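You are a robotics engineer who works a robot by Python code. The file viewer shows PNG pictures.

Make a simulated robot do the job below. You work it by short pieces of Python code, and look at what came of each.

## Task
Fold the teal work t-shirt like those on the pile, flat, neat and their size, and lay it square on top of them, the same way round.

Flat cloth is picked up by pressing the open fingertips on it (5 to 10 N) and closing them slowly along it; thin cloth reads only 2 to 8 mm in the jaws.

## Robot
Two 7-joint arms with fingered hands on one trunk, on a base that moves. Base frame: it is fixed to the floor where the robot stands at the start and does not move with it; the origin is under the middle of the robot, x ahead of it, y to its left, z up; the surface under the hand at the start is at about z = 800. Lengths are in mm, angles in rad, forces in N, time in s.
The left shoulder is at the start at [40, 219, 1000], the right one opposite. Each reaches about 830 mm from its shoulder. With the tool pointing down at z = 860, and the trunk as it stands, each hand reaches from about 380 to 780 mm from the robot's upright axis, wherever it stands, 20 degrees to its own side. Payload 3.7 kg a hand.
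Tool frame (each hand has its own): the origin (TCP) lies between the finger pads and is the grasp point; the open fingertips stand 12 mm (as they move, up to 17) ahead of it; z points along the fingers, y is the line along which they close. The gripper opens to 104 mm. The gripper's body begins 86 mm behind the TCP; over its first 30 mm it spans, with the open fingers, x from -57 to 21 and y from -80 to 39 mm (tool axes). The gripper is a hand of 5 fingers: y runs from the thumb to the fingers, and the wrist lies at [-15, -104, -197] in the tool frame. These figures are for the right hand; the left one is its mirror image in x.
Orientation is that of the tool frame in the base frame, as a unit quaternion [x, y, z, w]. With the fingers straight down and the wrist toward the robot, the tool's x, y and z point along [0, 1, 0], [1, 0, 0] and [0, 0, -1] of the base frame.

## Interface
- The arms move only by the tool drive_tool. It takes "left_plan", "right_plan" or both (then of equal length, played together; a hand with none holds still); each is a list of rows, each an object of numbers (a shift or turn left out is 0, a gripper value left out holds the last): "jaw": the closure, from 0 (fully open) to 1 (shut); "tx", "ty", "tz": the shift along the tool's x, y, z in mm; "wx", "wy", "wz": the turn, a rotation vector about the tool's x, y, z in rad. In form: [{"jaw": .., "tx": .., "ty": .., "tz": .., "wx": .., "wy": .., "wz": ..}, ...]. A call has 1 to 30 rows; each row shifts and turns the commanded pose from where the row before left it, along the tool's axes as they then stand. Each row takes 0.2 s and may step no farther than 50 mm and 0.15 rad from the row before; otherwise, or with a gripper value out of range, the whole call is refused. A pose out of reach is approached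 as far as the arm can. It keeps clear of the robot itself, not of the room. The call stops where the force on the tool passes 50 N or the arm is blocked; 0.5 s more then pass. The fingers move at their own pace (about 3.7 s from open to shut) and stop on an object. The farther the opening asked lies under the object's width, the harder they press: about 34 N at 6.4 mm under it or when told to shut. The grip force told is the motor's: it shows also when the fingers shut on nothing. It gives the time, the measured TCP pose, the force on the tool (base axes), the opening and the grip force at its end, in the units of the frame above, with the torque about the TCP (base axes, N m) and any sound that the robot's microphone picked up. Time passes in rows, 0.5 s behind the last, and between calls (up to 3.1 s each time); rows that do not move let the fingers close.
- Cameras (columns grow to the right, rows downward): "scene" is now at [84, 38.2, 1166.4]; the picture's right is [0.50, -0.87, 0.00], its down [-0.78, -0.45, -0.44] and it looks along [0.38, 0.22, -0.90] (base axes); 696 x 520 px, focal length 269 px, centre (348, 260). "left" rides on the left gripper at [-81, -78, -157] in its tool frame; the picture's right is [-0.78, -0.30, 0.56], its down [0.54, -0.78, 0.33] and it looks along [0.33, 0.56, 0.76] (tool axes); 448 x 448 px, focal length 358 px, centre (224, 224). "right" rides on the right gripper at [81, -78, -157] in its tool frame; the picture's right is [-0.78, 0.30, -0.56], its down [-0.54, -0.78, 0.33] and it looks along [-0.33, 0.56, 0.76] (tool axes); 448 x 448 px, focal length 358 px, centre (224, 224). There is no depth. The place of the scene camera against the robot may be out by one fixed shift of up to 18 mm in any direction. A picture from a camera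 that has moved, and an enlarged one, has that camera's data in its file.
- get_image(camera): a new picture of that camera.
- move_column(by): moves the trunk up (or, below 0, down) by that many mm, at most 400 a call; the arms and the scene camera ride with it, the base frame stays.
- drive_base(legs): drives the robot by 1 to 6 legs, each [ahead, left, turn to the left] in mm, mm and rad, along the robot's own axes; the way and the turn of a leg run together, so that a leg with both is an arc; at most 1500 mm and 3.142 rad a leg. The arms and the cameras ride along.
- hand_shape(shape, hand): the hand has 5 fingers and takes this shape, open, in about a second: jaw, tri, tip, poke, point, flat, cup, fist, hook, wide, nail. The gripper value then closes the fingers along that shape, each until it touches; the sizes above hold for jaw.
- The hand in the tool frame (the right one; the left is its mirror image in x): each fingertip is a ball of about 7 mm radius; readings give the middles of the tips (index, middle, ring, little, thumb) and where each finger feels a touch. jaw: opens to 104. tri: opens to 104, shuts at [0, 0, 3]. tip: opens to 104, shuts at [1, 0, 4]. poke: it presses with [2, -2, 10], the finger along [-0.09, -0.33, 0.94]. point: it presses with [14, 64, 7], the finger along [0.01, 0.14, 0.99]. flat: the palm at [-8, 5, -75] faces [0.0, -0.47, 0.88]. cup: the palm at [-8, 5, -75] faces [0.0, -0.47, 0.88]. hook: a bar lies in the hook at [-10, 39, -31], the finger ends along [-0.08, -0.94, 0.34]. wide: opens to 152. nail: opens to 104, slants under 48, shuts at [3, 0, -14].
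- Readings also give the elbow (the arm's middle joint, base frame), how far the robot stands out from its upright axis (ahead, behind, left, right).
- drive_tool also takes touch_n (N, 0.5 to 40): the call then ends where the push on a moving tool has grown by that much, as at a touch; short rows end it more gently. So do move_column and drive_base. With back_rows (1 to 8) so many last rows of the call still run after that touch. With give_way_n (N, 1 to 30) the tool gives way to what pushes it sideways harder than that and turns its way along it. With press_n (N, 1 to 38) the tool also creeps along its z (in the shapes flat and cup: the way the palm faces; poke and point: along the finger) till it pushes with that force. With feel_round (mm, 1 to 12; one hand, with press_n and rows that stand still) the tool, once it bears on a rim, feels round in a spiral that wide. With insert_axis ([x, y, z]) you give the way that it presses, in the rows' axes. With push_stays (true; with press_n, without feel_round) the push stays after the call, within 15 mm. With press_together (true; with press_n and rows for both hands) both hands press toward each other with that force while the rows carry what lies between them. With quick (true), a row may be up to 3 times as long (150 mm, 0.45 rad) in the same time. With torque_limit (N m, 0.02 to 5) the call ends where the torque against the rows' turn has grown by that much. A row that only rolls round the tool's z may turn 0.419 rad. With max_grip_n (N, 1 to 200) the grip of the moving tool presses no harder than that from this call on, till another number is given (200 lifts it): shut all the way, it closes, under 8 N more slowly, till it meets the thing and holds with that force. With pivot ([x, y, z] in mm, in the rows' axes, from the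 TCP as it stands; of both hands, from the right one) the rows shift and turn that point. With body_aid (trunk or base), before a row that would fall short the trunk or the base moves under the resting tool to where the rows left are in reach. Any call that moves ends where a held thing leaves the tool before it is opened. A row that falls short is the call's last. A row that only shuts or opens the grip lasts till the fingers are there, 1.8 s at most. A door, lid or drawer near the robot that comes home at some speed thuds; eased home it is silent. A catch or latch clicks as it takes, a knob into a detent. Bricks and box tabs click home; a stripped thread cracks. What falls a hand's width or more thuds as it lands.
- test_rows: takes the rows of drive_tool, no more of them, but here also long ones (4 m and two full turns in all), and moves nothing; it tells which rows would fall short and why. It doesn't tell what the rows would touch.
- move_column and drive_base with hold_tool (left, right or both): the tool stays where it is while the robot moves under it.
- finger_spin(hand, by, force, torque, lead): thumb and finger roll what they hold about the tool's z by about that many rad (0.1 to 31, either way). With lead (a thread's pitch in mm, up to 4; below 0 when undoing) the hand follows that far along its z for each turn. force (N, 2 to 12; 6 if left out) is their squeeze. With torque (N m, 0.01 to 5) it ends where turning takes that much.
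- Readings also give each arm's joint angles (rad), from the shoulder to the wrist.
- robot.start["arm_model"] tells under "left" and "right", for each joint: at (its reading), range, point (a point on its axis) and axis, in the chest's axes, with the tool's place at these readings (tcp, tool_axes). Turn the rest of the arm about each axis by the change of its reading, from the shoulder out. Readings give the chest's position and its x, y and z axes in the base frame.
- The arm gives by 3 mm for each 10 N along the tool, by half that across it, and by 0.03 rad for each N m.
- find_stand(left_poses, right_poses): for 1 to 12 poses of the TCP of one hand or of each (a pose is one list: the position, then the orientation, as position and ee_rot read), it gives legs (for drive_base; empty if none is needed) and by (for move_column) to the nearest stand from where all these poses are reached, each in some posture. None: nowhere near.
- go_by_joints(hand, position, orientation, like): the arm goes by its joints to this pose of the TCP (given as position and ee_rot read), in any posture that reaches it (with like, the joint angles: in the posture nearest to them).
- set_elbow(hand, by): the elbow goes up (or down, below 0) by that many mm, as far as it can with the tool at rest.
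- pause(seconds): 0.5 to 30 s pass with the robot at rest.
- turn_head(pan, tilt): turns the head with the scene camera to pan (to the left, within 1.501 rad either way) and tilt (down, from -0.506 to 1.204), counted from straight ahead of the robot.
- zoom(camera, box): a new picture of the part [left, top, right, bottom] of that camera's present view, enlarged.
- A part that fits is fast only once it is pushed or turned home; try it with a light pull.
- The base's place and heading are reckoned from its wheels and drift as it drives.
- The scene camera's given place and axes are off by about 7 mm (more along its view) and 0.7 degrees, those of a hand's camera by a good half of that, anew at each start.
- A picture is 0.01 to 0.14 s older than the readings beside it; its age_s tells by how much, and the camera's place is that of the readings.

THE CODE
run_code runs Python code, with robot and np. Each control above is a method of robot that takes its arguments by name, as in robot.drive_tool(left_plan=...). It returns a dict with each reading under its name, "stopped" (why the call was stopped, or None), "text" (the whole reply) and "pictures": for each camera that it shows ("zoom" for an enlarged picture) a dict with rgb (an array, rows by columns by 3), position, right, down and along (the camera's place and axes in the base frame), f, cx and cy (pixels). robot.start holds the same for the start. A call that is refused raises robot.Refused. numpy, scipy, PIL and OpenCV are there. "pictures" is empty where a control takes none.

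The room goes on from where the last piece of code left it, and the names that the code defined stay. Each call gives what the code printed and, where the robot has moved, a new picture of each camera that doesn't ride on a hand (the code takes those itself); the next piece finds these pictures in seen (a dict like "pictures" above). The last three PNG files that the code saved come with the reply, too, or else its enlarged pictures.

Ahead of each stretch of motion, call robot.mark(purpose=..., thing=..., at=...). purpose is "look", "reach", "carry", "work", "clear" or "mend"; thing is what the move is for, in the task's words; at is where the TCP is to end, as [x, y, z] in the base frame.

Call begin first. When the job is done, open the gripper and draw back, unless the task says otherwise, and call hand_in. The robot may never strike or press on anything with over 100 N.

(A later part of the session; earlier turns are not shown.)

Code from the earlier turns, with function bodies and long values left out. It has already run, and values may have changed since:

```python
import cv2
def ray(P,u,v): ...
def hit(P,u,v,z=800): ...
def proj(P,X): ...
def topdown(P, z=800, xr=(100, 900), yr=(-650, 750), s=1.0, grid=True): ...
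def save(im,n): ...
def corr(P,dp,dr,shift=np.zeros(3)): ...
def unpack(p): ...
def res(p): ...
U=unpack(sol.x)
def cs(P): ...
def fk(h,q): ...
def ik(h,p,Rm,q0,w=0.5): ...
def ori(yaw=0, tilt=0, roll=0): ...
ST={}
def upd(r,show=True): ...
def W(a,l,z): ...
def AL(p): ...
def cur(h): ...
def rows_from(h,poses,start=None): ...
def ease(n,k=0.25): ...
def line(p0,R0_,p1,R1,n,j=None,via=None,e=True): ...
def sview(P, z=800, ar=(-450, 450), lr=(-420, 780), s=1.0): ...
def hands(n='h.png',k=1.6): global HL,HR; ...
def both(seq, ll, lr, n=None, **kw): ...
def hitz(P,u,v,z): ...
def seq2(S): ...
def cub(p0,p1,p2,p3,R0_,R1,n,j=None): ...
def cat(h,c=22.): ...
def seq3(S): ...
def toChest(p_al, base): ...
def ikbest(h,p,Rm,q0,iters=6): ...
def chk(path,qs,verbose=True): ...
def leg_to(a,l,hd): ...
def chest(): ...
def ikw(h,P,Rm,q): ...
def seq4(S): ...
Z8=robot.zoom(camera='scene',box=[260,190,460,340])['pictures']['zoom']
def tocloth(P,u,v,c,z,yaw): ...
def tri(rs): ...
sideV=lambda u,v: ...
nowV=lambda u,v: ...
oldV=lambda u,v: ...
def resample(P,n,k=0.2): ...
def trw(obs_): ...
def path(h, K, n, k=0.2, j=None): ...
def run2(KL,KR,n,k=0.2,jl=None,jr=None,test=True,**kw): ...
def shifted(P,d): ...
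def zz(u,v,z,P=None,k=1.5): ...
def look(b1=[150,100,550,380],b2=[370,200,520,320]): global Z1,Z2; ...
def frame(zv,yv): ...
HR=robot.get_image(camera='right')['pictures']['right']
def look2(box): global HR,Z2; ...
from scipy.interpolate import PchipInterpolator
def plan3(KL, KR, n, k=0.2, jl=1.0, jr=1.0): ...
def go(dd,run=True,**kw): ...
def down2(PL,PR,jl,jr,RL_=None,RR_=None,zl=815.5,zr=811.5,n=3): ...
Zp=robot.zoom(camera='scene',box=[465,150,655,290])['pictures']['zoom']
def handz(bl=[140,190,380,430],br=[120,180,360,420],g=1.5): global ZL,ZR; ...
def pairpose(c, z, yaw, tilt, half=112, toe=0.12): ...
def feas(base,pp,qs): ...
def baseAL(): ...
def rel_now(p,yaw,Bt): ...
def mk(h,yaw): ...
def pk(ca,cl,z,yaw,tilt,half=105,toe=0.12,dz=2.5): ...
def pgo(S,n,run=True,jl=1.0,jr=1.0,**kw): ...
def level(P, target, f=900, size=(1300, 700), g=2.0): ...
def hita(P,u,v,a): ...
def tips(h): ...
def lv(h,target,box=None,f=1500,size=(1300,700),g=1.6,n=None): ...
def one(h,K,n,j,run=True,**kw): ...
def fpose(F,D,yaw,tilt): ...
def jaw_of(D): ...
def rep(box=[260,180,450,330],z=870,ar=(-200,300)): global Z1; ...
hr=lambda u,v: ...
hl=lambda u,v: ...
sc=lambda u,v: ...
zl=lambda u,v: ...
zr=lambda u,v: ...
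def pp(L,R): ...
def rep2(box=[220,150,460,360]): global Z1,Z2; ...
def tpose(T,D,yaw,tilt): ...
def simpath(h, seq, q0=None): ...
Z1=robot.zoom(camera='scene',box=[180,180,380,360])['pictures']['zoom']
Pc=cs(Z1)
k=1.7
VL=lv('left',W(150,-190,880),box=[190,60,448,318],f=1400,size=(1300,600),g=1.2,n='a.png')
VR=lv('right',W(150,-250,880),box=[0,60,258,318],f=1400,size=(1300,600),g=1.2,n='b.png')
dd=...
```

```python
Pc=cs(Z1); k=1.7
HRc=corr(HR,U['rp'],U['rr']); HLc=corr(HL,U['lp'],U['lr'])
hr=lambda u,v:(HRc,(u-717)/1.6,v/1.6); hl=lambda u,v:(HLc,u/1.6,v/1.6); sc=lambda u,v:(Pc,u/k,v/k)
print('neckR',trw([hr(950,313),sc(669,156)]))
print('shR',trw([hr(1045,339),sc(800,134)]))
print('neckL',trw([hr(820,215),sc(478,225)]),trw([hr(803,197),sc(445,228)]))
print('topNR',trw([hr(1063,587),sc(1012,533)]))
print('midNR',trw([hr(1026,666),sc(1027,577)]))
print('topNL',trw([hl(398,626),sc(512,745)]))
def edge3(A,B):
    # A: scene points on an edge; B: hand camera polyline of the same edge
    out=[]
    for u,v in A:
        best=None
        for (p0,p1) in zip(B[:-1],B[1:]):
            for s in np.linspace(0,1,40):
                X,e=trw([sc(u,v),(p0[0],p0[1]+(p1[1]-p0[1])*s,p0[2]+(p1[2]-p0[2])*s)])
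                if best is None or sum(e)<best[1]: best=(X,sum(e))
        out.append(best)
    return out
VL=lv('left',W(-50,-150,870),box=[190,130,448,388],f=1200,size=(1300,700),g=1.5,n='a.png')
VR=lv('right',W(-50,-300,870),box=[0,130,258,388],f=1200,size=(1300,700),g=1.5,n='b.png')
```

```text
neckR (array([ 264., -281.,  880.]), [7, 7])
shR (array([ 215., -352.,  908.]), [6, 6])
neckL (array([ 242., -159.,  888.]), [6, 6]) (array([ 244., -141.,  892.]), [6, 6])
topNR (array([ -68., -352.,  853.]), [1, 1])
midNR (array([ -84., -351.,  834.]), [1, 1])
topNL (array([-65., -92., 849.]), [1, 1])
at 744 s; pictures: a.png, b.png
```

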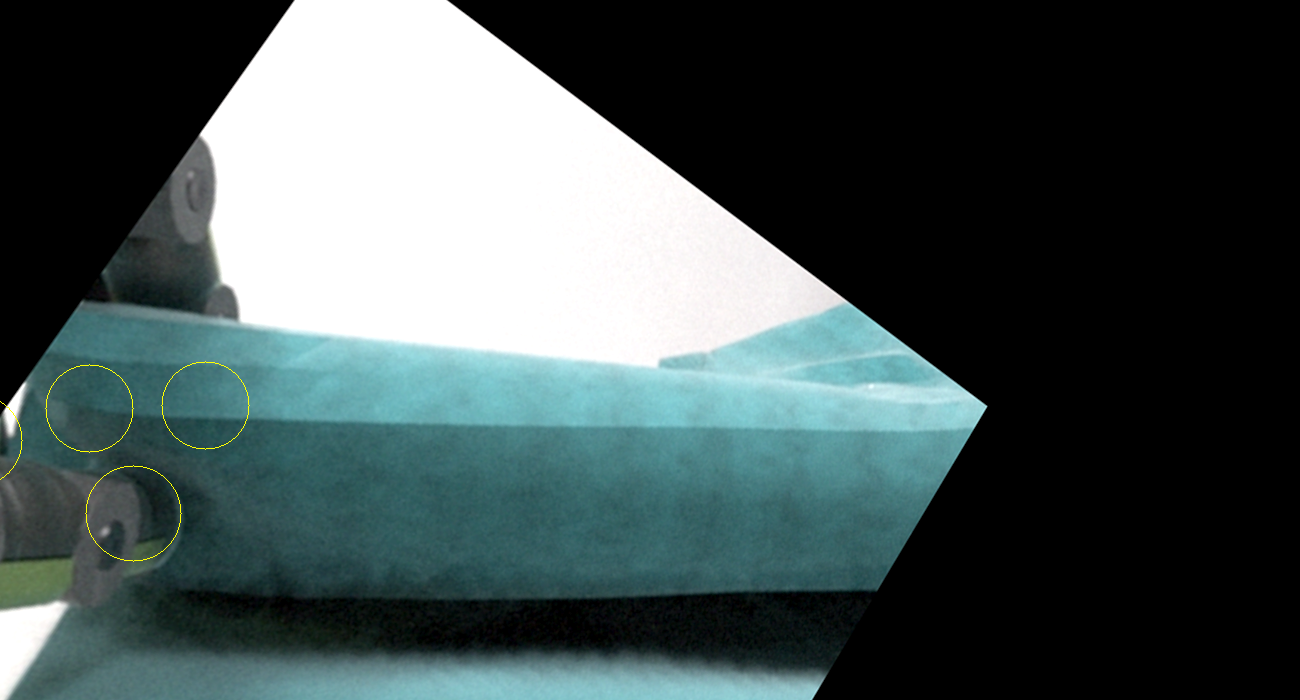

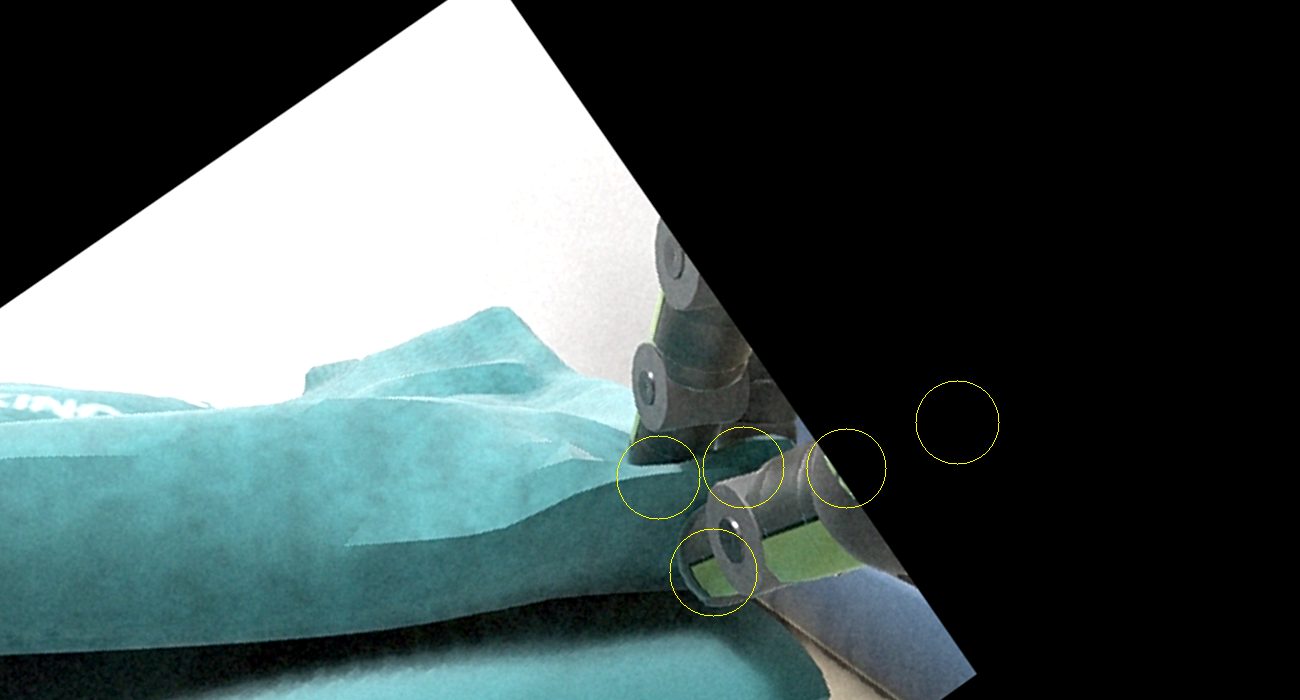

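```python
print('peak',trw([(VR,498,308),(HL,610/1.6,208/1.6)]),trw([(VR,498,308),(Z1,760/k,133/k)]),trw([(VR,498,308),(Z1,800/k,134/k)]))
print('neckR',trw([(VR,308,368),(Z1,669/k,156/k)]),trw([(VR,308,368),(VL,660,360)]))
VR2=lv('right',W(230,-310,890),box=[110,150,240,280],f=3500,size=(1300,700),g=1.4,n='a.png')
VL2=lv('left',W(230,-310,890),box=[318,90,448,220],f=3500,size=(1300,700),g=1.4,n='b.png')
Zs=robot.zoom(camera='scene',box=[265,190,365,280])['pictures']['zoom']
im=Zs['rgb'].astype(float); g=im[...,1]; im2=np.clip((g-95)*4.0,0,255).astype(np.uint8)
save(cv2.resize(np.hstack([Zs['rgb'],np.dstack([im2]*3)]),None,fx=1.2,fy=1.2,interpolation=cv2.INTER_CUBIC),'c.png')
```

```text
peak (array([ 253., -355.,  903.]), [0, 0]) (array([ 231., -342.,  901.]), [9, 9]) (array([ 214., -351.,  904.]), [2, 2])
neckR (array([ 261., -281.,  879.]), [1, 1]) (array([ 282., -281.,  877.]), [1, 1])
at 744 s; pictures: a.png, b.png, c.png
```

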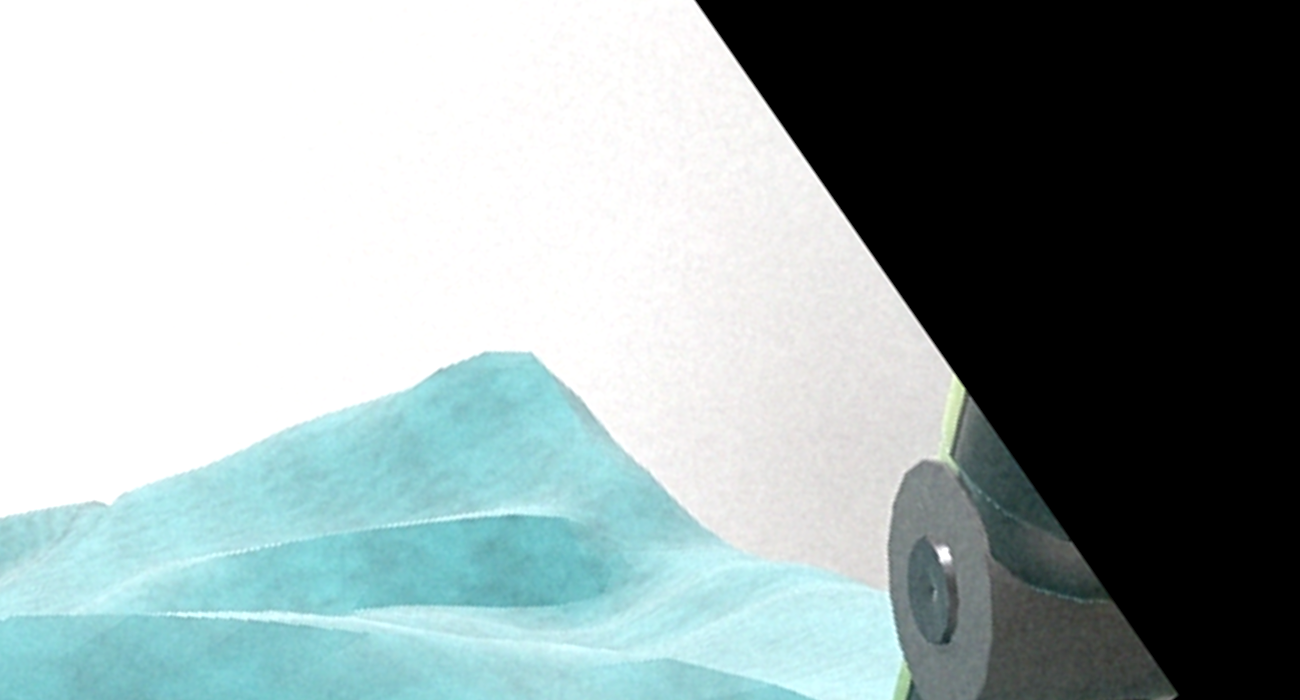

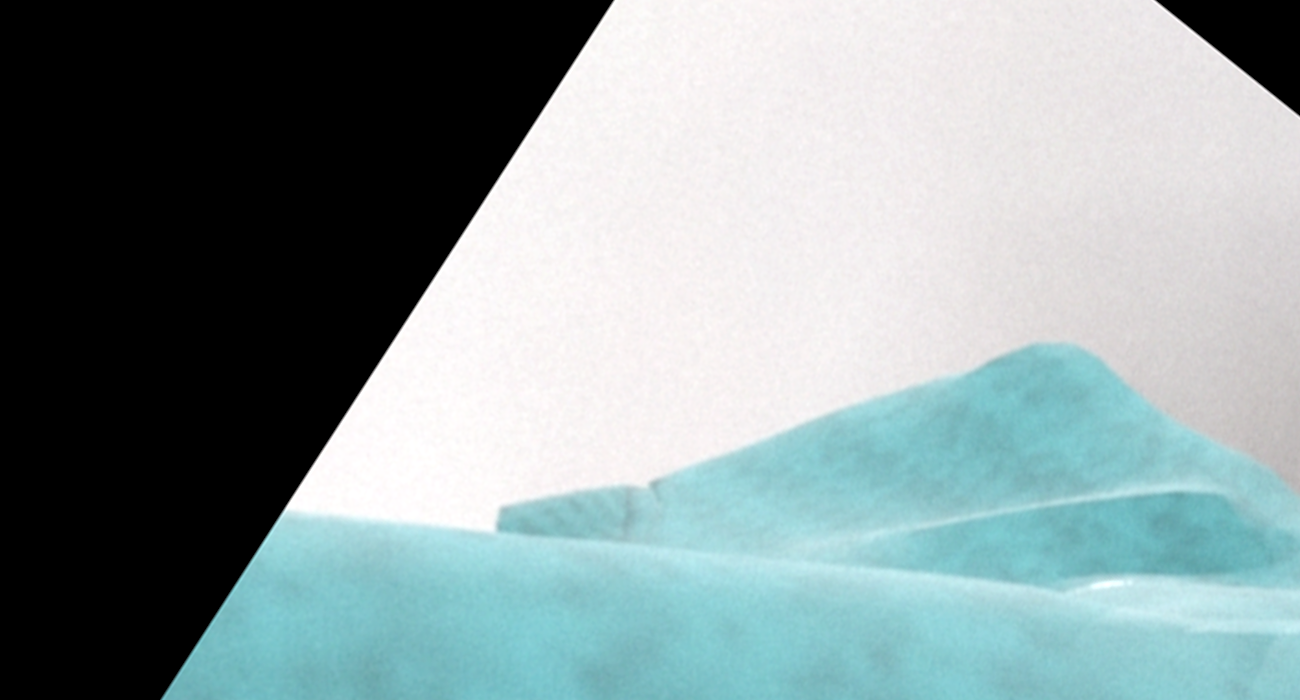

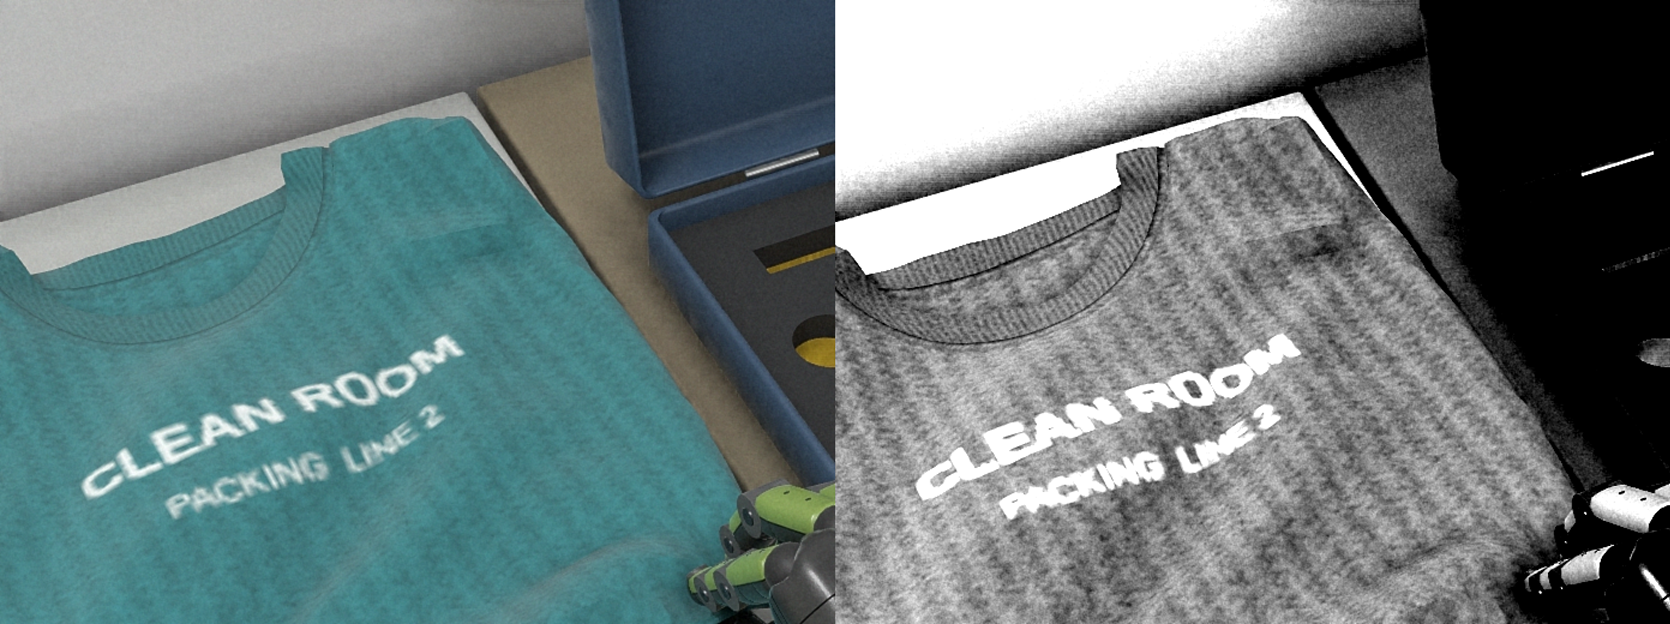

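```python
dd=plan3([(-35,-94,875,-0.33,0.95)],[(-57,-334,873,0.12,0.92)],5)
go(dd)
print([np.r_[AL(t),t[2]].round() for t in tips('left')],[np.r_[AL(t),t[2]].round() for t in tips('right')])
rep2([180,180,380,360])
```

```text
t 745.6 stopped None base [2.4, -293.4, -0.152] chest z 1212.2
  left [469.9, -273.2, 875.4] yaw/roll/tilt [-0.272  0.005  0.948] F [-1.0, 0.5, 1.8] w 9.8 g 14.0 q [-0.314, 0.038, -0.326, 1.951, -1.405, -0.204, 1.326]
  right [462.0, -515.5, 875.0] yaw/roll/tilt [ 0.178 -0.002  0.929] F [-1.0, 0.3, 4.6] w 0.0 g 14.3 q [0.386, 0.906, -1.199, 1.902, -1.25, -0.747, 2.073]
  extra {'right_touch': [None, None, None, None, [4.2, -17.1, 12.7]], "left joints allow a turn about the tool's z of": [5.236, -0.175], "right joints allow a turn about the tool's z of": [2.967, -1.92], 'stops so far': 1}
[array([ -26., -102.,  884.]), array([-22., -85., 884.]), array([-22., -69., 880.]), array([-25., -50., 890.]), array([-38., -93., 870.])] [array([ -50., -328.,  877.]), array([ -49., -344.,  876.]), array([ -52., -362.,  876.]), array([ -62., -378.,  884.]), array([ -62., -335.,  862.])]
at 746 s; pictures: scene, h.png, z.png, z2.png
```

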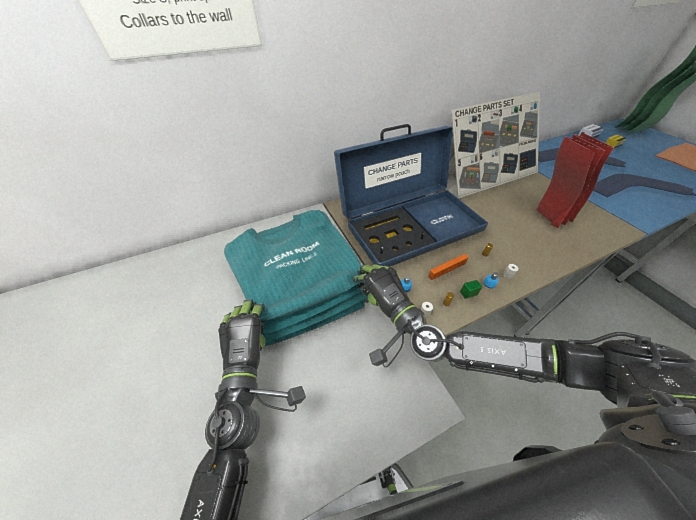

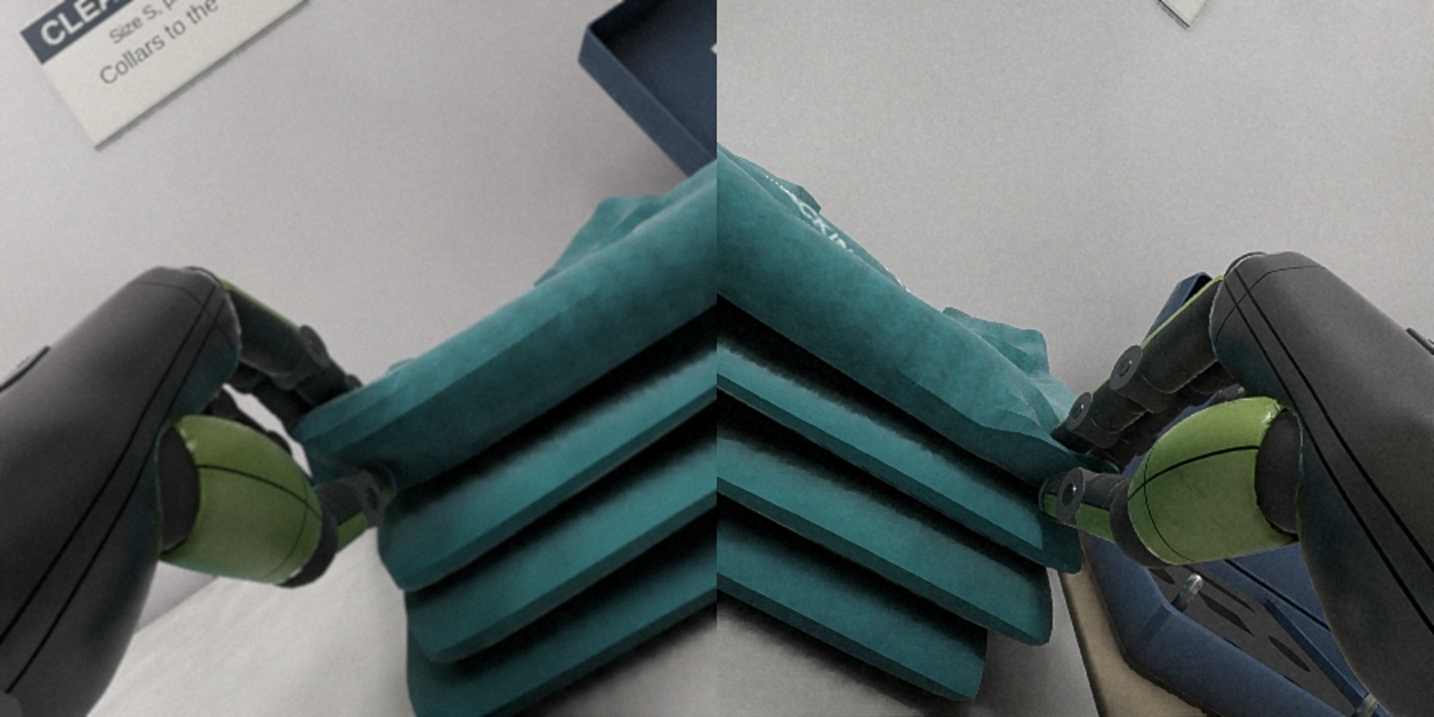

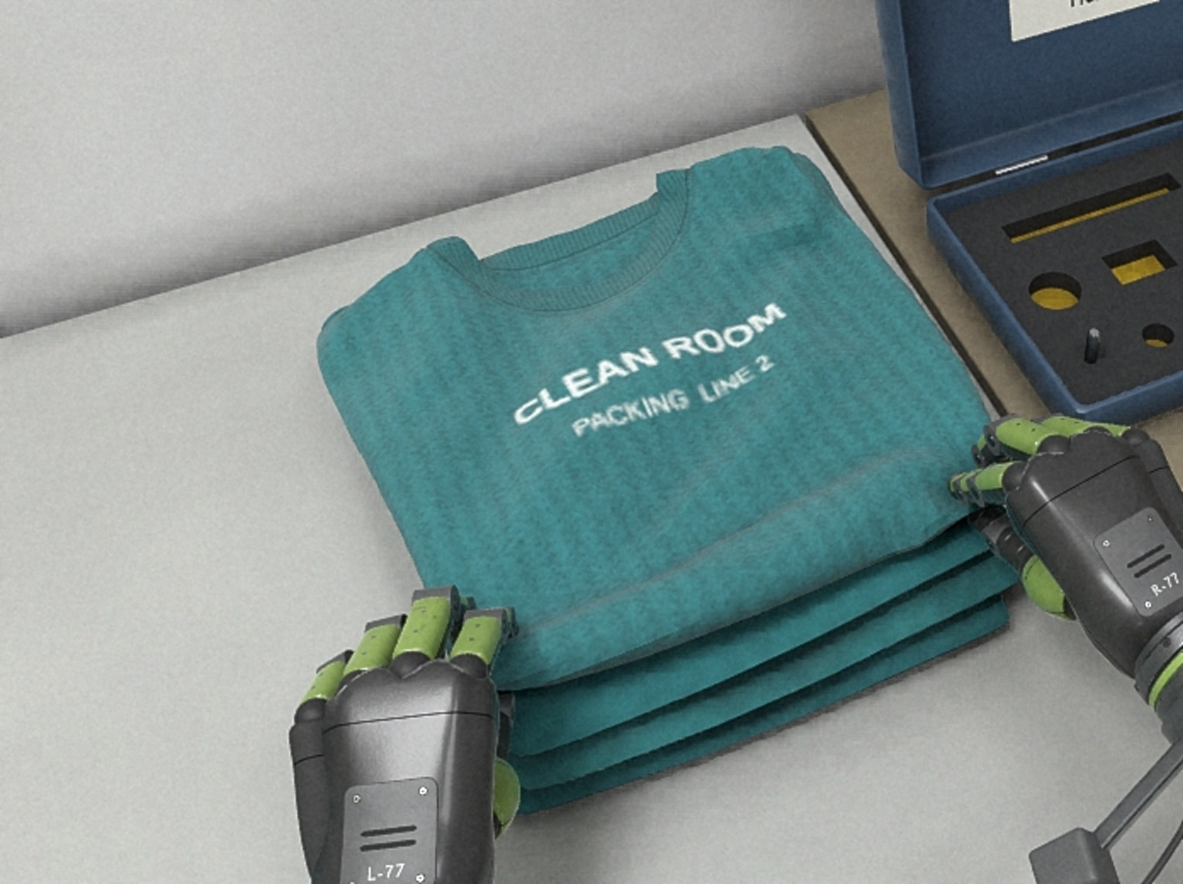

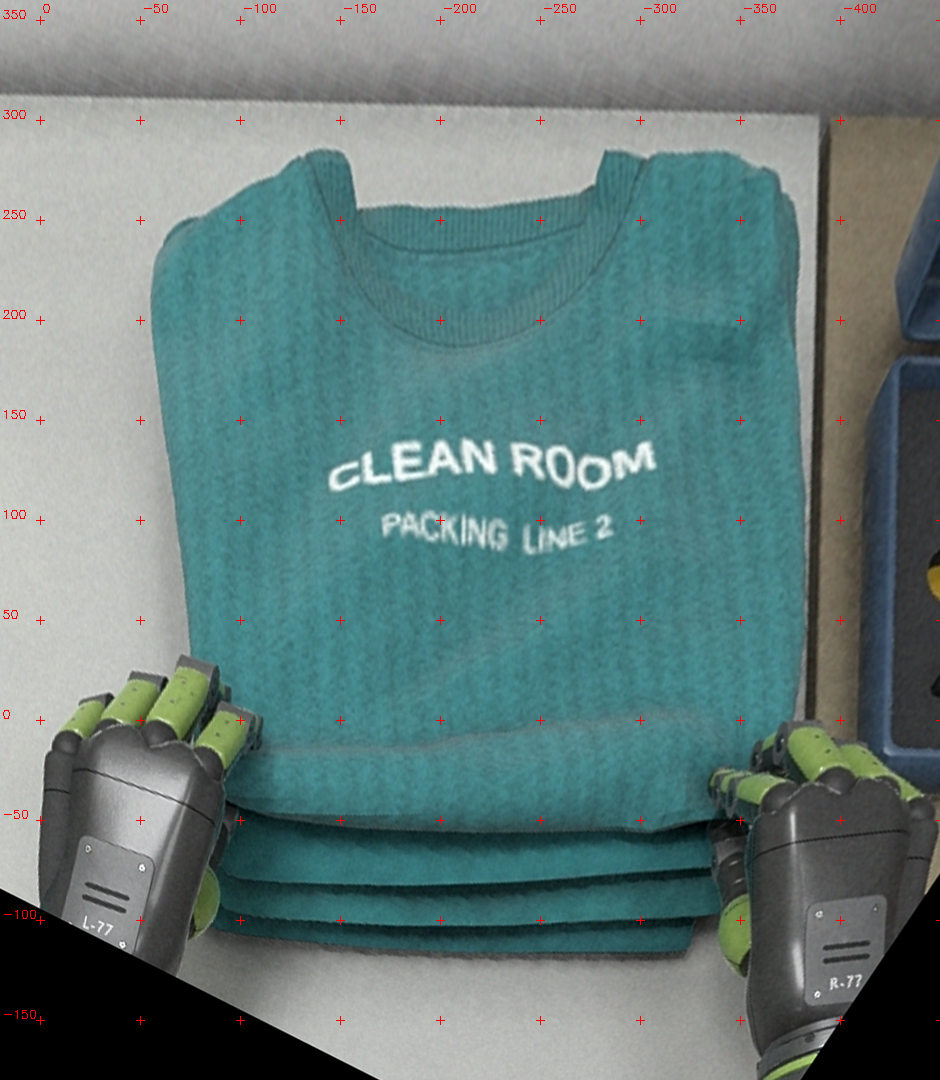

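```python
def thumbrows(h,keys,n,Ds):
    # keys: list of (row, a,l,z,yaw,tilt); thumb-tip path, Ds: opening per row
    keys=np.array(keys,float); f=PchipInterpolator(keys[:,0],keys[:,1:]); out=[]
    for i in range(1,n+1):
        x=f(min(i,keys[-1,0])); Dd=Ds[i-1]
        P,R=tpose(x[:3],Dd,x[3],x[4]); out.append((P,R,jaw_of(Dd+2)))
    return rows_from(h,out)
def thumb(h):
    t=tips(h)[4]; return np.r_[AL(t),t[2]]
TL,TR=thumb('left'),thumb('right'); print(TL,TR,ST['left_fingertips'],ST['right_fingertips'])
n=19
DL=np.minimum(20+5.5*np.arange(1,n+1),119); DR=np.minimum(24+5.5*np.arange(1,n+1),119)
KL=[(0,*TL,-0.33,0.95),(5,TL[0],TL[1],TL[2]-1,-0.33,0.95),(12,-60,-52,866,-0.45,0.93),(19,-52,-42,826,-0.55,0.9)]
KR=[(0,*TR,0.12,0.92),(5,TR[0]-1,TR[1],TR[2]+2,0.12,0.92),(10,-88,-348,866,0.2,0.92),(14,-90,-375,856,0.32,0.9),(19,-72,-378,824,0.42,0.9)]
dd=dict(left_plan=thumbrows('left',KL,n,DL),right_plan=thumbrows('right',KR,n,DR))
print(dd['left_plan'][0],dd['right_plan'][0])
go(dd,run=False)
```

```text
[-38.476 -92.646 869.672] [ -61.556 -334.534  862.472] [[-5.8, 13.7, 4.6], [11.6, 12.4, 3.1], [26.7, 5.9, 1.3], [43.8, 9.5, -12.0], [-0.8, -6.4, 0.9]] [[5.8, 6.2, 5.0], [-11.0, 5.2, 4.7], [-28.1, 1.7, 1.1], [-42.6, 1.8, -12.9], [0.3, -12.5, 4.2]]
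{'tx': -0.7349251825604579, 'ty': 6.229042739286791, 'tz': -2.039046277775914, 'wx': -0.0017345903620701439, 'wy': -0.003126091614683625, 'wz': -0.004427052946370795, 'jaw': 0.8701923076923077} {'tx': 0.2793439446761765, 'ty': 2.602716689043807, 'tz': 1.0367156936577155, 'wx': 0.009016362635890798, 'wy': 0.001617118667893152, 'wz': 0.001359256421004824, 'jaw': 0.8317307692307692}
max step 9.9 0.034 every row is in reach
at 746 s; pictures: scene
```

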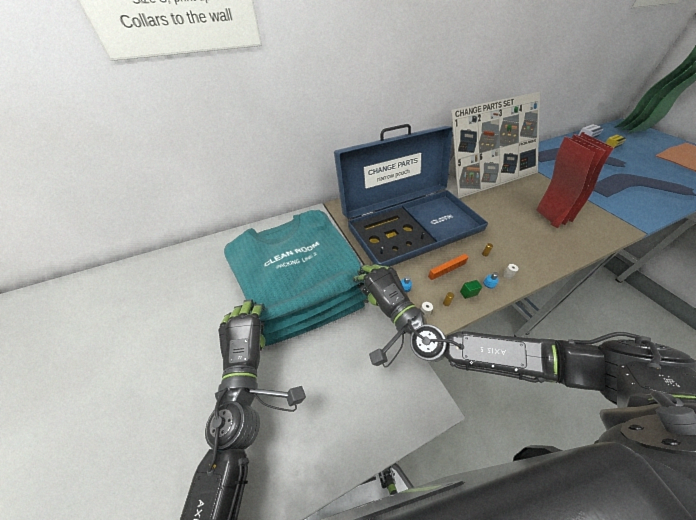

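```python
robot.mark(purpose='clear',thing='folded teal t-shirt',at=[float(x) for x in W(-20,-62,873)])
go(dd)
print(thumb('left').round(),thumb('right').round(),ST['left_elbow'],ST['right_elbow'])
rep2([180,180,380,360])
```

```text
t 750.1 stopped None base [2.4, -293.5, -0.152] chest z 1212.4
  left [480.8, -239.4, 874.1] yaw/roll/tilt [-0.487 -0.     0.903] F [-1.5, 0.4, 1.1] w 97.8 g 0.0 q [-0.202, 0.452, -0.394, 1.974, -1.002, -0.182, 1.325]
  right [480.6, -544.0, 869.4] yaw/roll/tilt [0.477 0.    0.892] F [-0.8, 0.0, -0.1] w 102.1 g 0.1 q [0.571, 1.012, -1.281, 1.695, -1.89, -0.473, 2.883]
  extra {"left joints allow a turn about the tool's z of": [5.061, -1.047], "right joints allow a turn about the tool's z of": [3.491, -1.745], 'stops so far': 1}
[-52. -42. 826.] [ -74. -378.  821.] [57.9, 52.8, 925.9] [75.0, -787.9, 1061.1]
at 752 s; pictures: scene, h.png, z.png, z2.png
```

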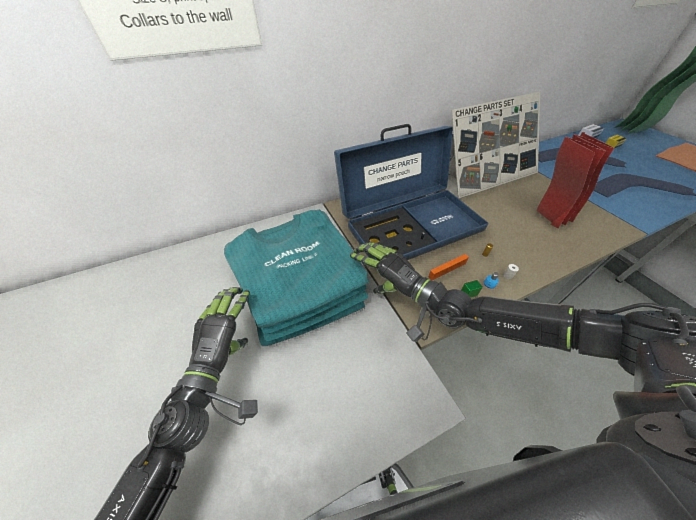

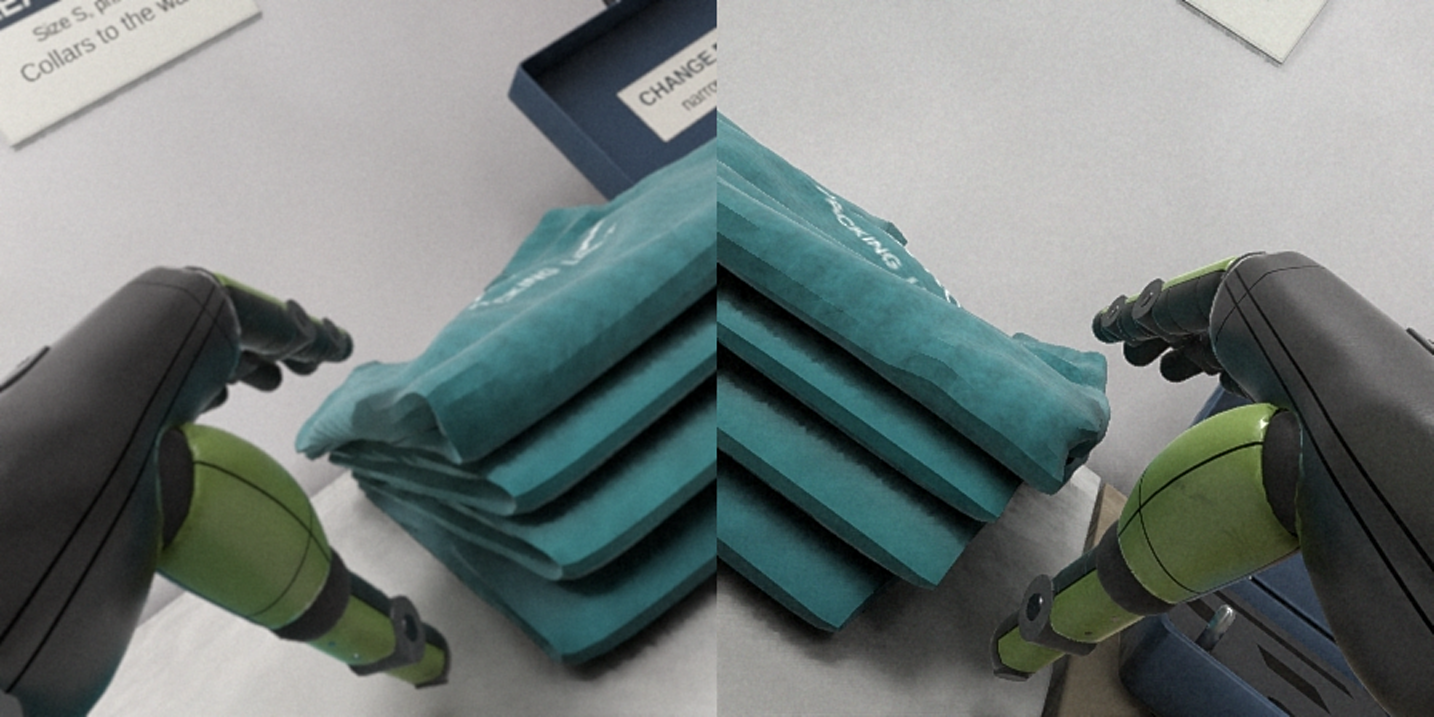

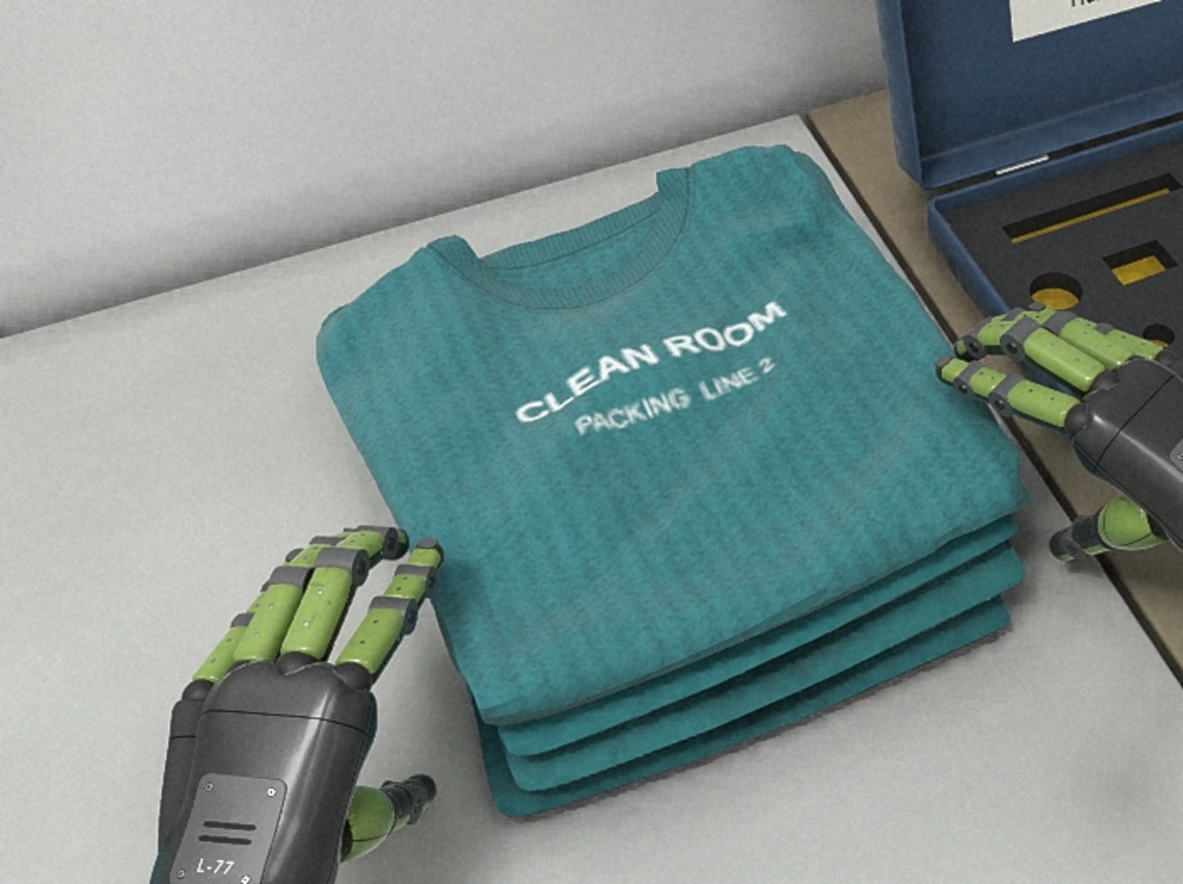

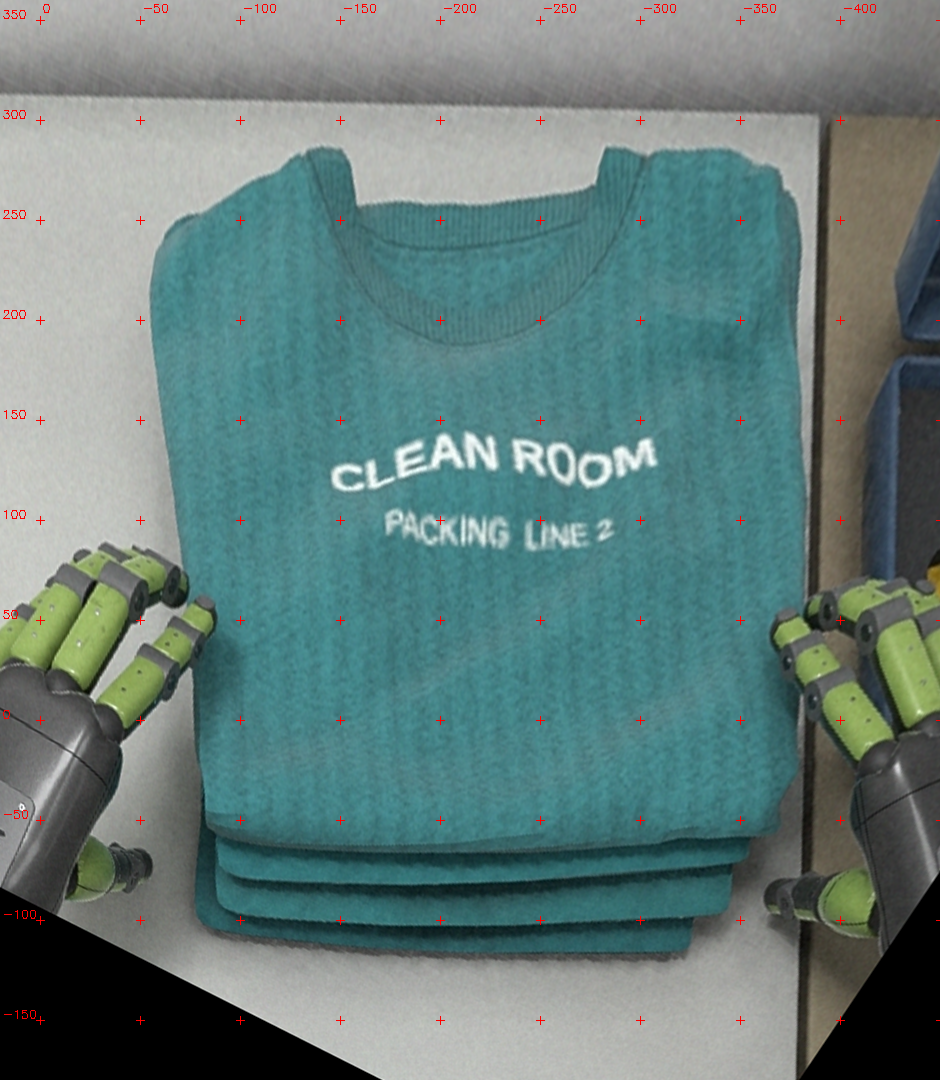

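```python
Pc=cs(Z1); k=1.7
hr=lambda u,v:(HR,(u-717)/1.6,v/1.6); hl=lambda u,v:(HL,u/1.6,v/1.6); sc=lambda u,v:(Pc,u/k,v/k)
for nm,o in dict(botNL=[hl(562,662),sc(502,813)],midNL=[hl(560,577),sc(520,789)],topNL=[hl(515,513),sc(513,753)],myNL=[hl(440,420),sc(484,718)],myFL=[hl(297,446),sc(317,345)],
                 botNR=[hr(836,629),sc(1011,627)],midNR=[hr(933,587),sc(1025,582)],topNR=[hr(988,521),sc(1017,534)],myNR=[hr(1058,490),sc(1030,497)]).items(): print(nm,trw(o))
VL=lv('left',W(60,-95,850),box=[160,170,400,430],f=1300,size=(1300,800),g=1.5,n='a.png')
VR=lv('right',W(0,-340,850),box=[30,170,280,430],f=1300,size=(1300,800),g=1.5,n='b.png')
print(AL(VL['position']),VL['position'][2],AL(VR['position']),VR['position'][2])
```

```text
botNL (array([-72., -71., 811.]), [4, 4])
midNL (array([-74., -83., 829.]), [5, 5])
topNL (array([-65., -86., 845.]), [5, 5])
myNL (array([-63., -83., 878.]), [3, 3])
myFL (array([212., -56., 869.]), [3, 3])
botNR (array([ -95., -338.,  812.]), [1, 1])
midNR (array([ -84., -351.,  830.]), [1, 1])
topNR (array([ -67., -353.,  848.]), [1, 1])
myNR (array([ -60., -364.,  865.]), [0, 0])
[-211.494  -39.91 ] 910.8 [-230.428 -358.247] 908.3
at 755 s; pictures: a.png, b.png
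```

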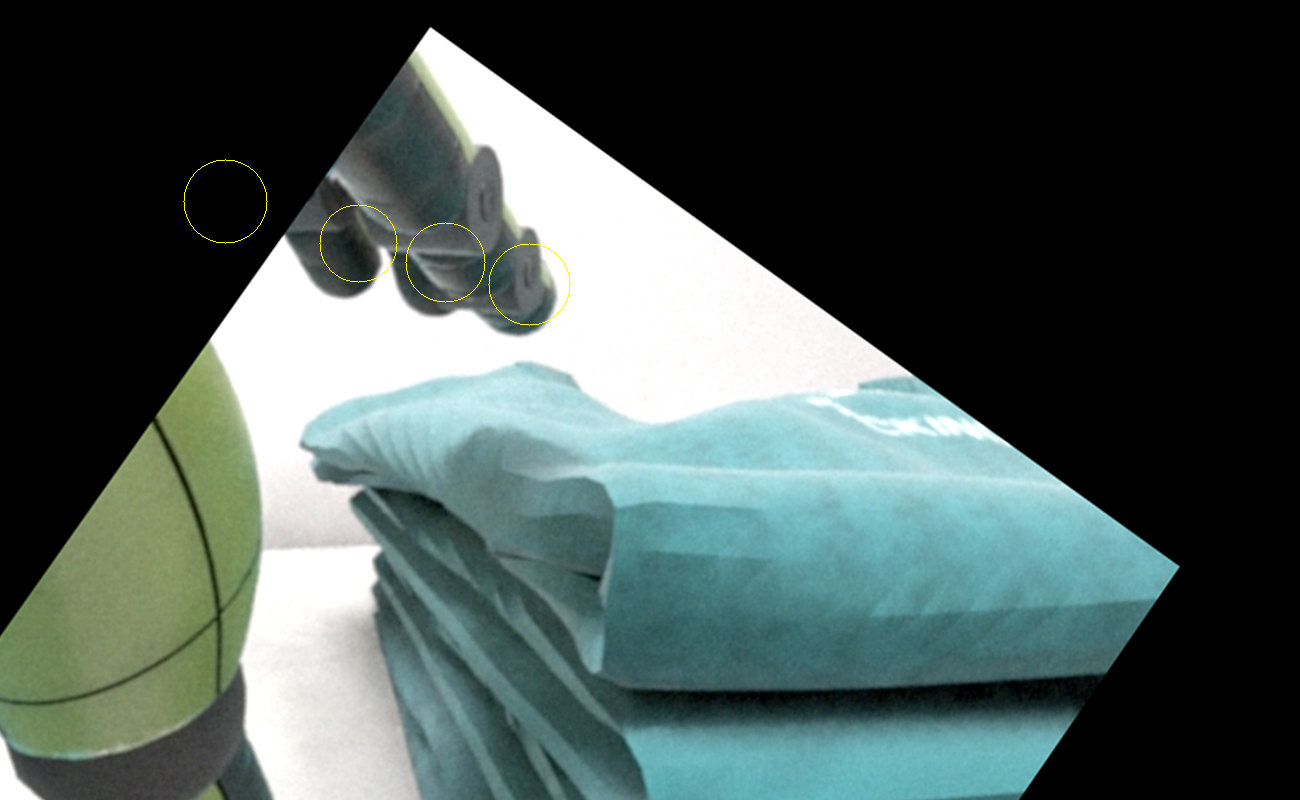

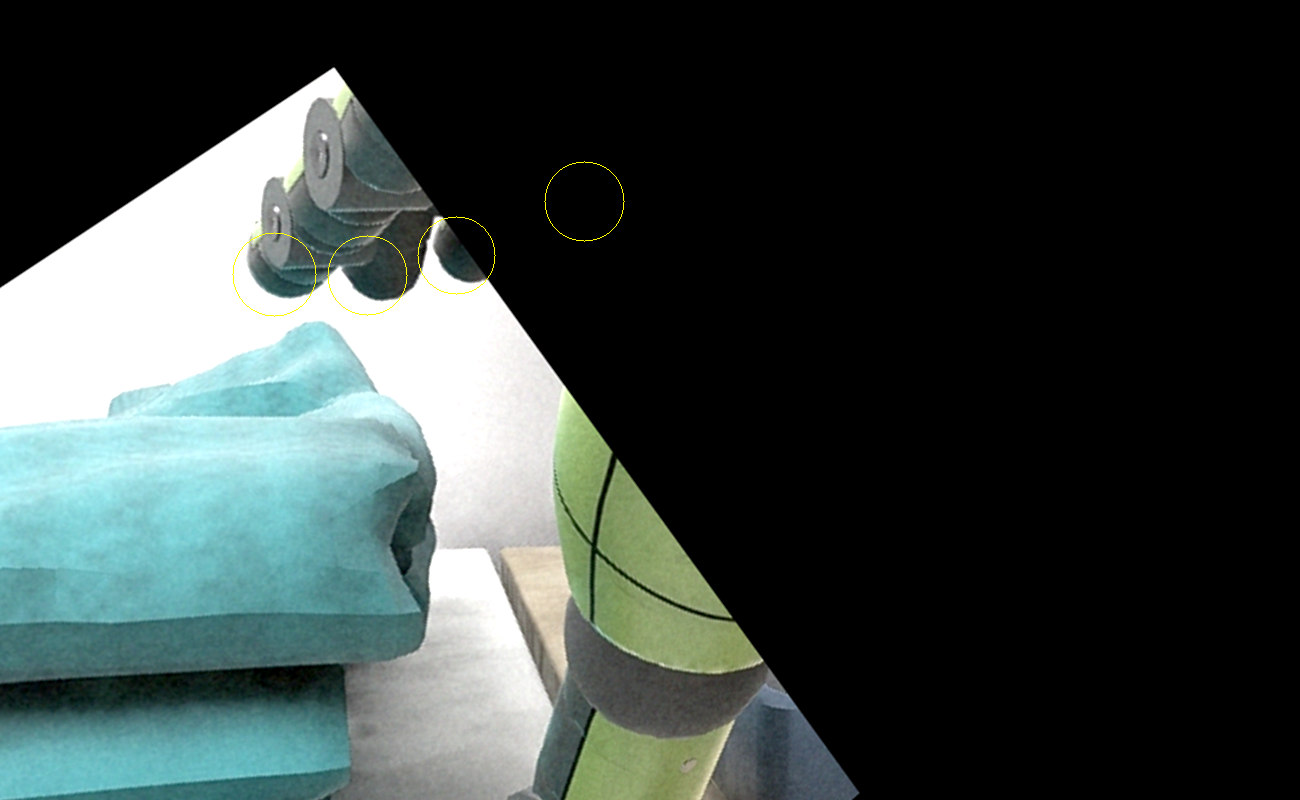

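```python
c=[]
for nme,v in list(globals().items()):
    if isinstance(v,dict) and 'rgb' in v and 'position' in v and v['position'][2]>1100:
        u,w=proj(v,W(50,-210,850)); 
        if 0<u<v['rgb'].shape[1] and 0<w<v['rgb'].shape[0]: c.append((nme,np.r_[AL(v['position']),v['position'][2]].round(),round(v['f']),round(float(u)),round(float(w))))
for x in c: print(x)
print(robot.start['pictures'].keys())
```

```text
('R0', array([-136.,  274., 1211.]), 358, 371, 355)
('S1', array([-391.,  174., 1175.]), 269, 431, 122)
('Z1', array([-395., -134., 1402.]), 777, 400, 273)
('Z2', array([-392., -133., 1326.]), 1076, 604, 461)
('Z3', array([-460., -106., 1385.]), 1249, 259, 127)
('Q', array([-476.,  305., 1380.]), 269, 535, 200)
('S2', array([-427.,  336., 1297.]), 269, 587, 163)
('Za', array([-455., -105., 1384.]), 1076, 292, 226)
('Zc', array([-624.,  332., 1380.]), 493, 672, 198)
('S3', array([-465., -109., 1391.]), 1249, 250, 133)
('S', array([-393., -133., 1327.]), 269, 294, 255)
('S4', array([-429.,  334., 1298.]), 269, 586, 163)
('S6', array([-461.,  197., 1368.]), 269, 630, 263)
('S7', array([-459.,  196., 1369.]), 269, 629, 264)
('S8', array([-393.,  -57., 1390.]), 269, 365, 261)
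('Z8', array([-393.,  -57., 1390.]), 933, 364, 246)
('Zs', array([-395., -134., 1401.]), 1555, 249, 489)
('zq', array([-481.,  305., 1381.]), 426, 687, 142)
('Q1', array([-476.,  305., 1380.]), 269, 535, 200)
('Q2', array([-478.,  305., 1382.]), 269, 534, 201)
('Pc', array([-400., -136., 1407.]), 777, 396, 278)
('Zp', array([-441.,  348., 1374.]), 986, 345, 221)
('C', array([-460., -109., 1390.]), 583, 292, 255)
('Zf', array([-460., -105., 1385.]), 666, 288, 239)
('C2', array([-392., -119., 1359.]), 1249, 361, 350)
dict_keys(['scene', 'right', 'left'])
at 755 s; pictures: none, as the robot has not moved
```

```python
Zn=robot.zoom(camera='scene',box=[200,170,460,370])['pictures']['zoom']
ims=[sview(cs(P),z=848,ar=(-230,380),lr=(-500,-30),s=1.1) for P in (Zp,Z8,Zn)]
save(np.hstack(ims),'a.png')
```

```text
at 757 s; pictures: a.png
```

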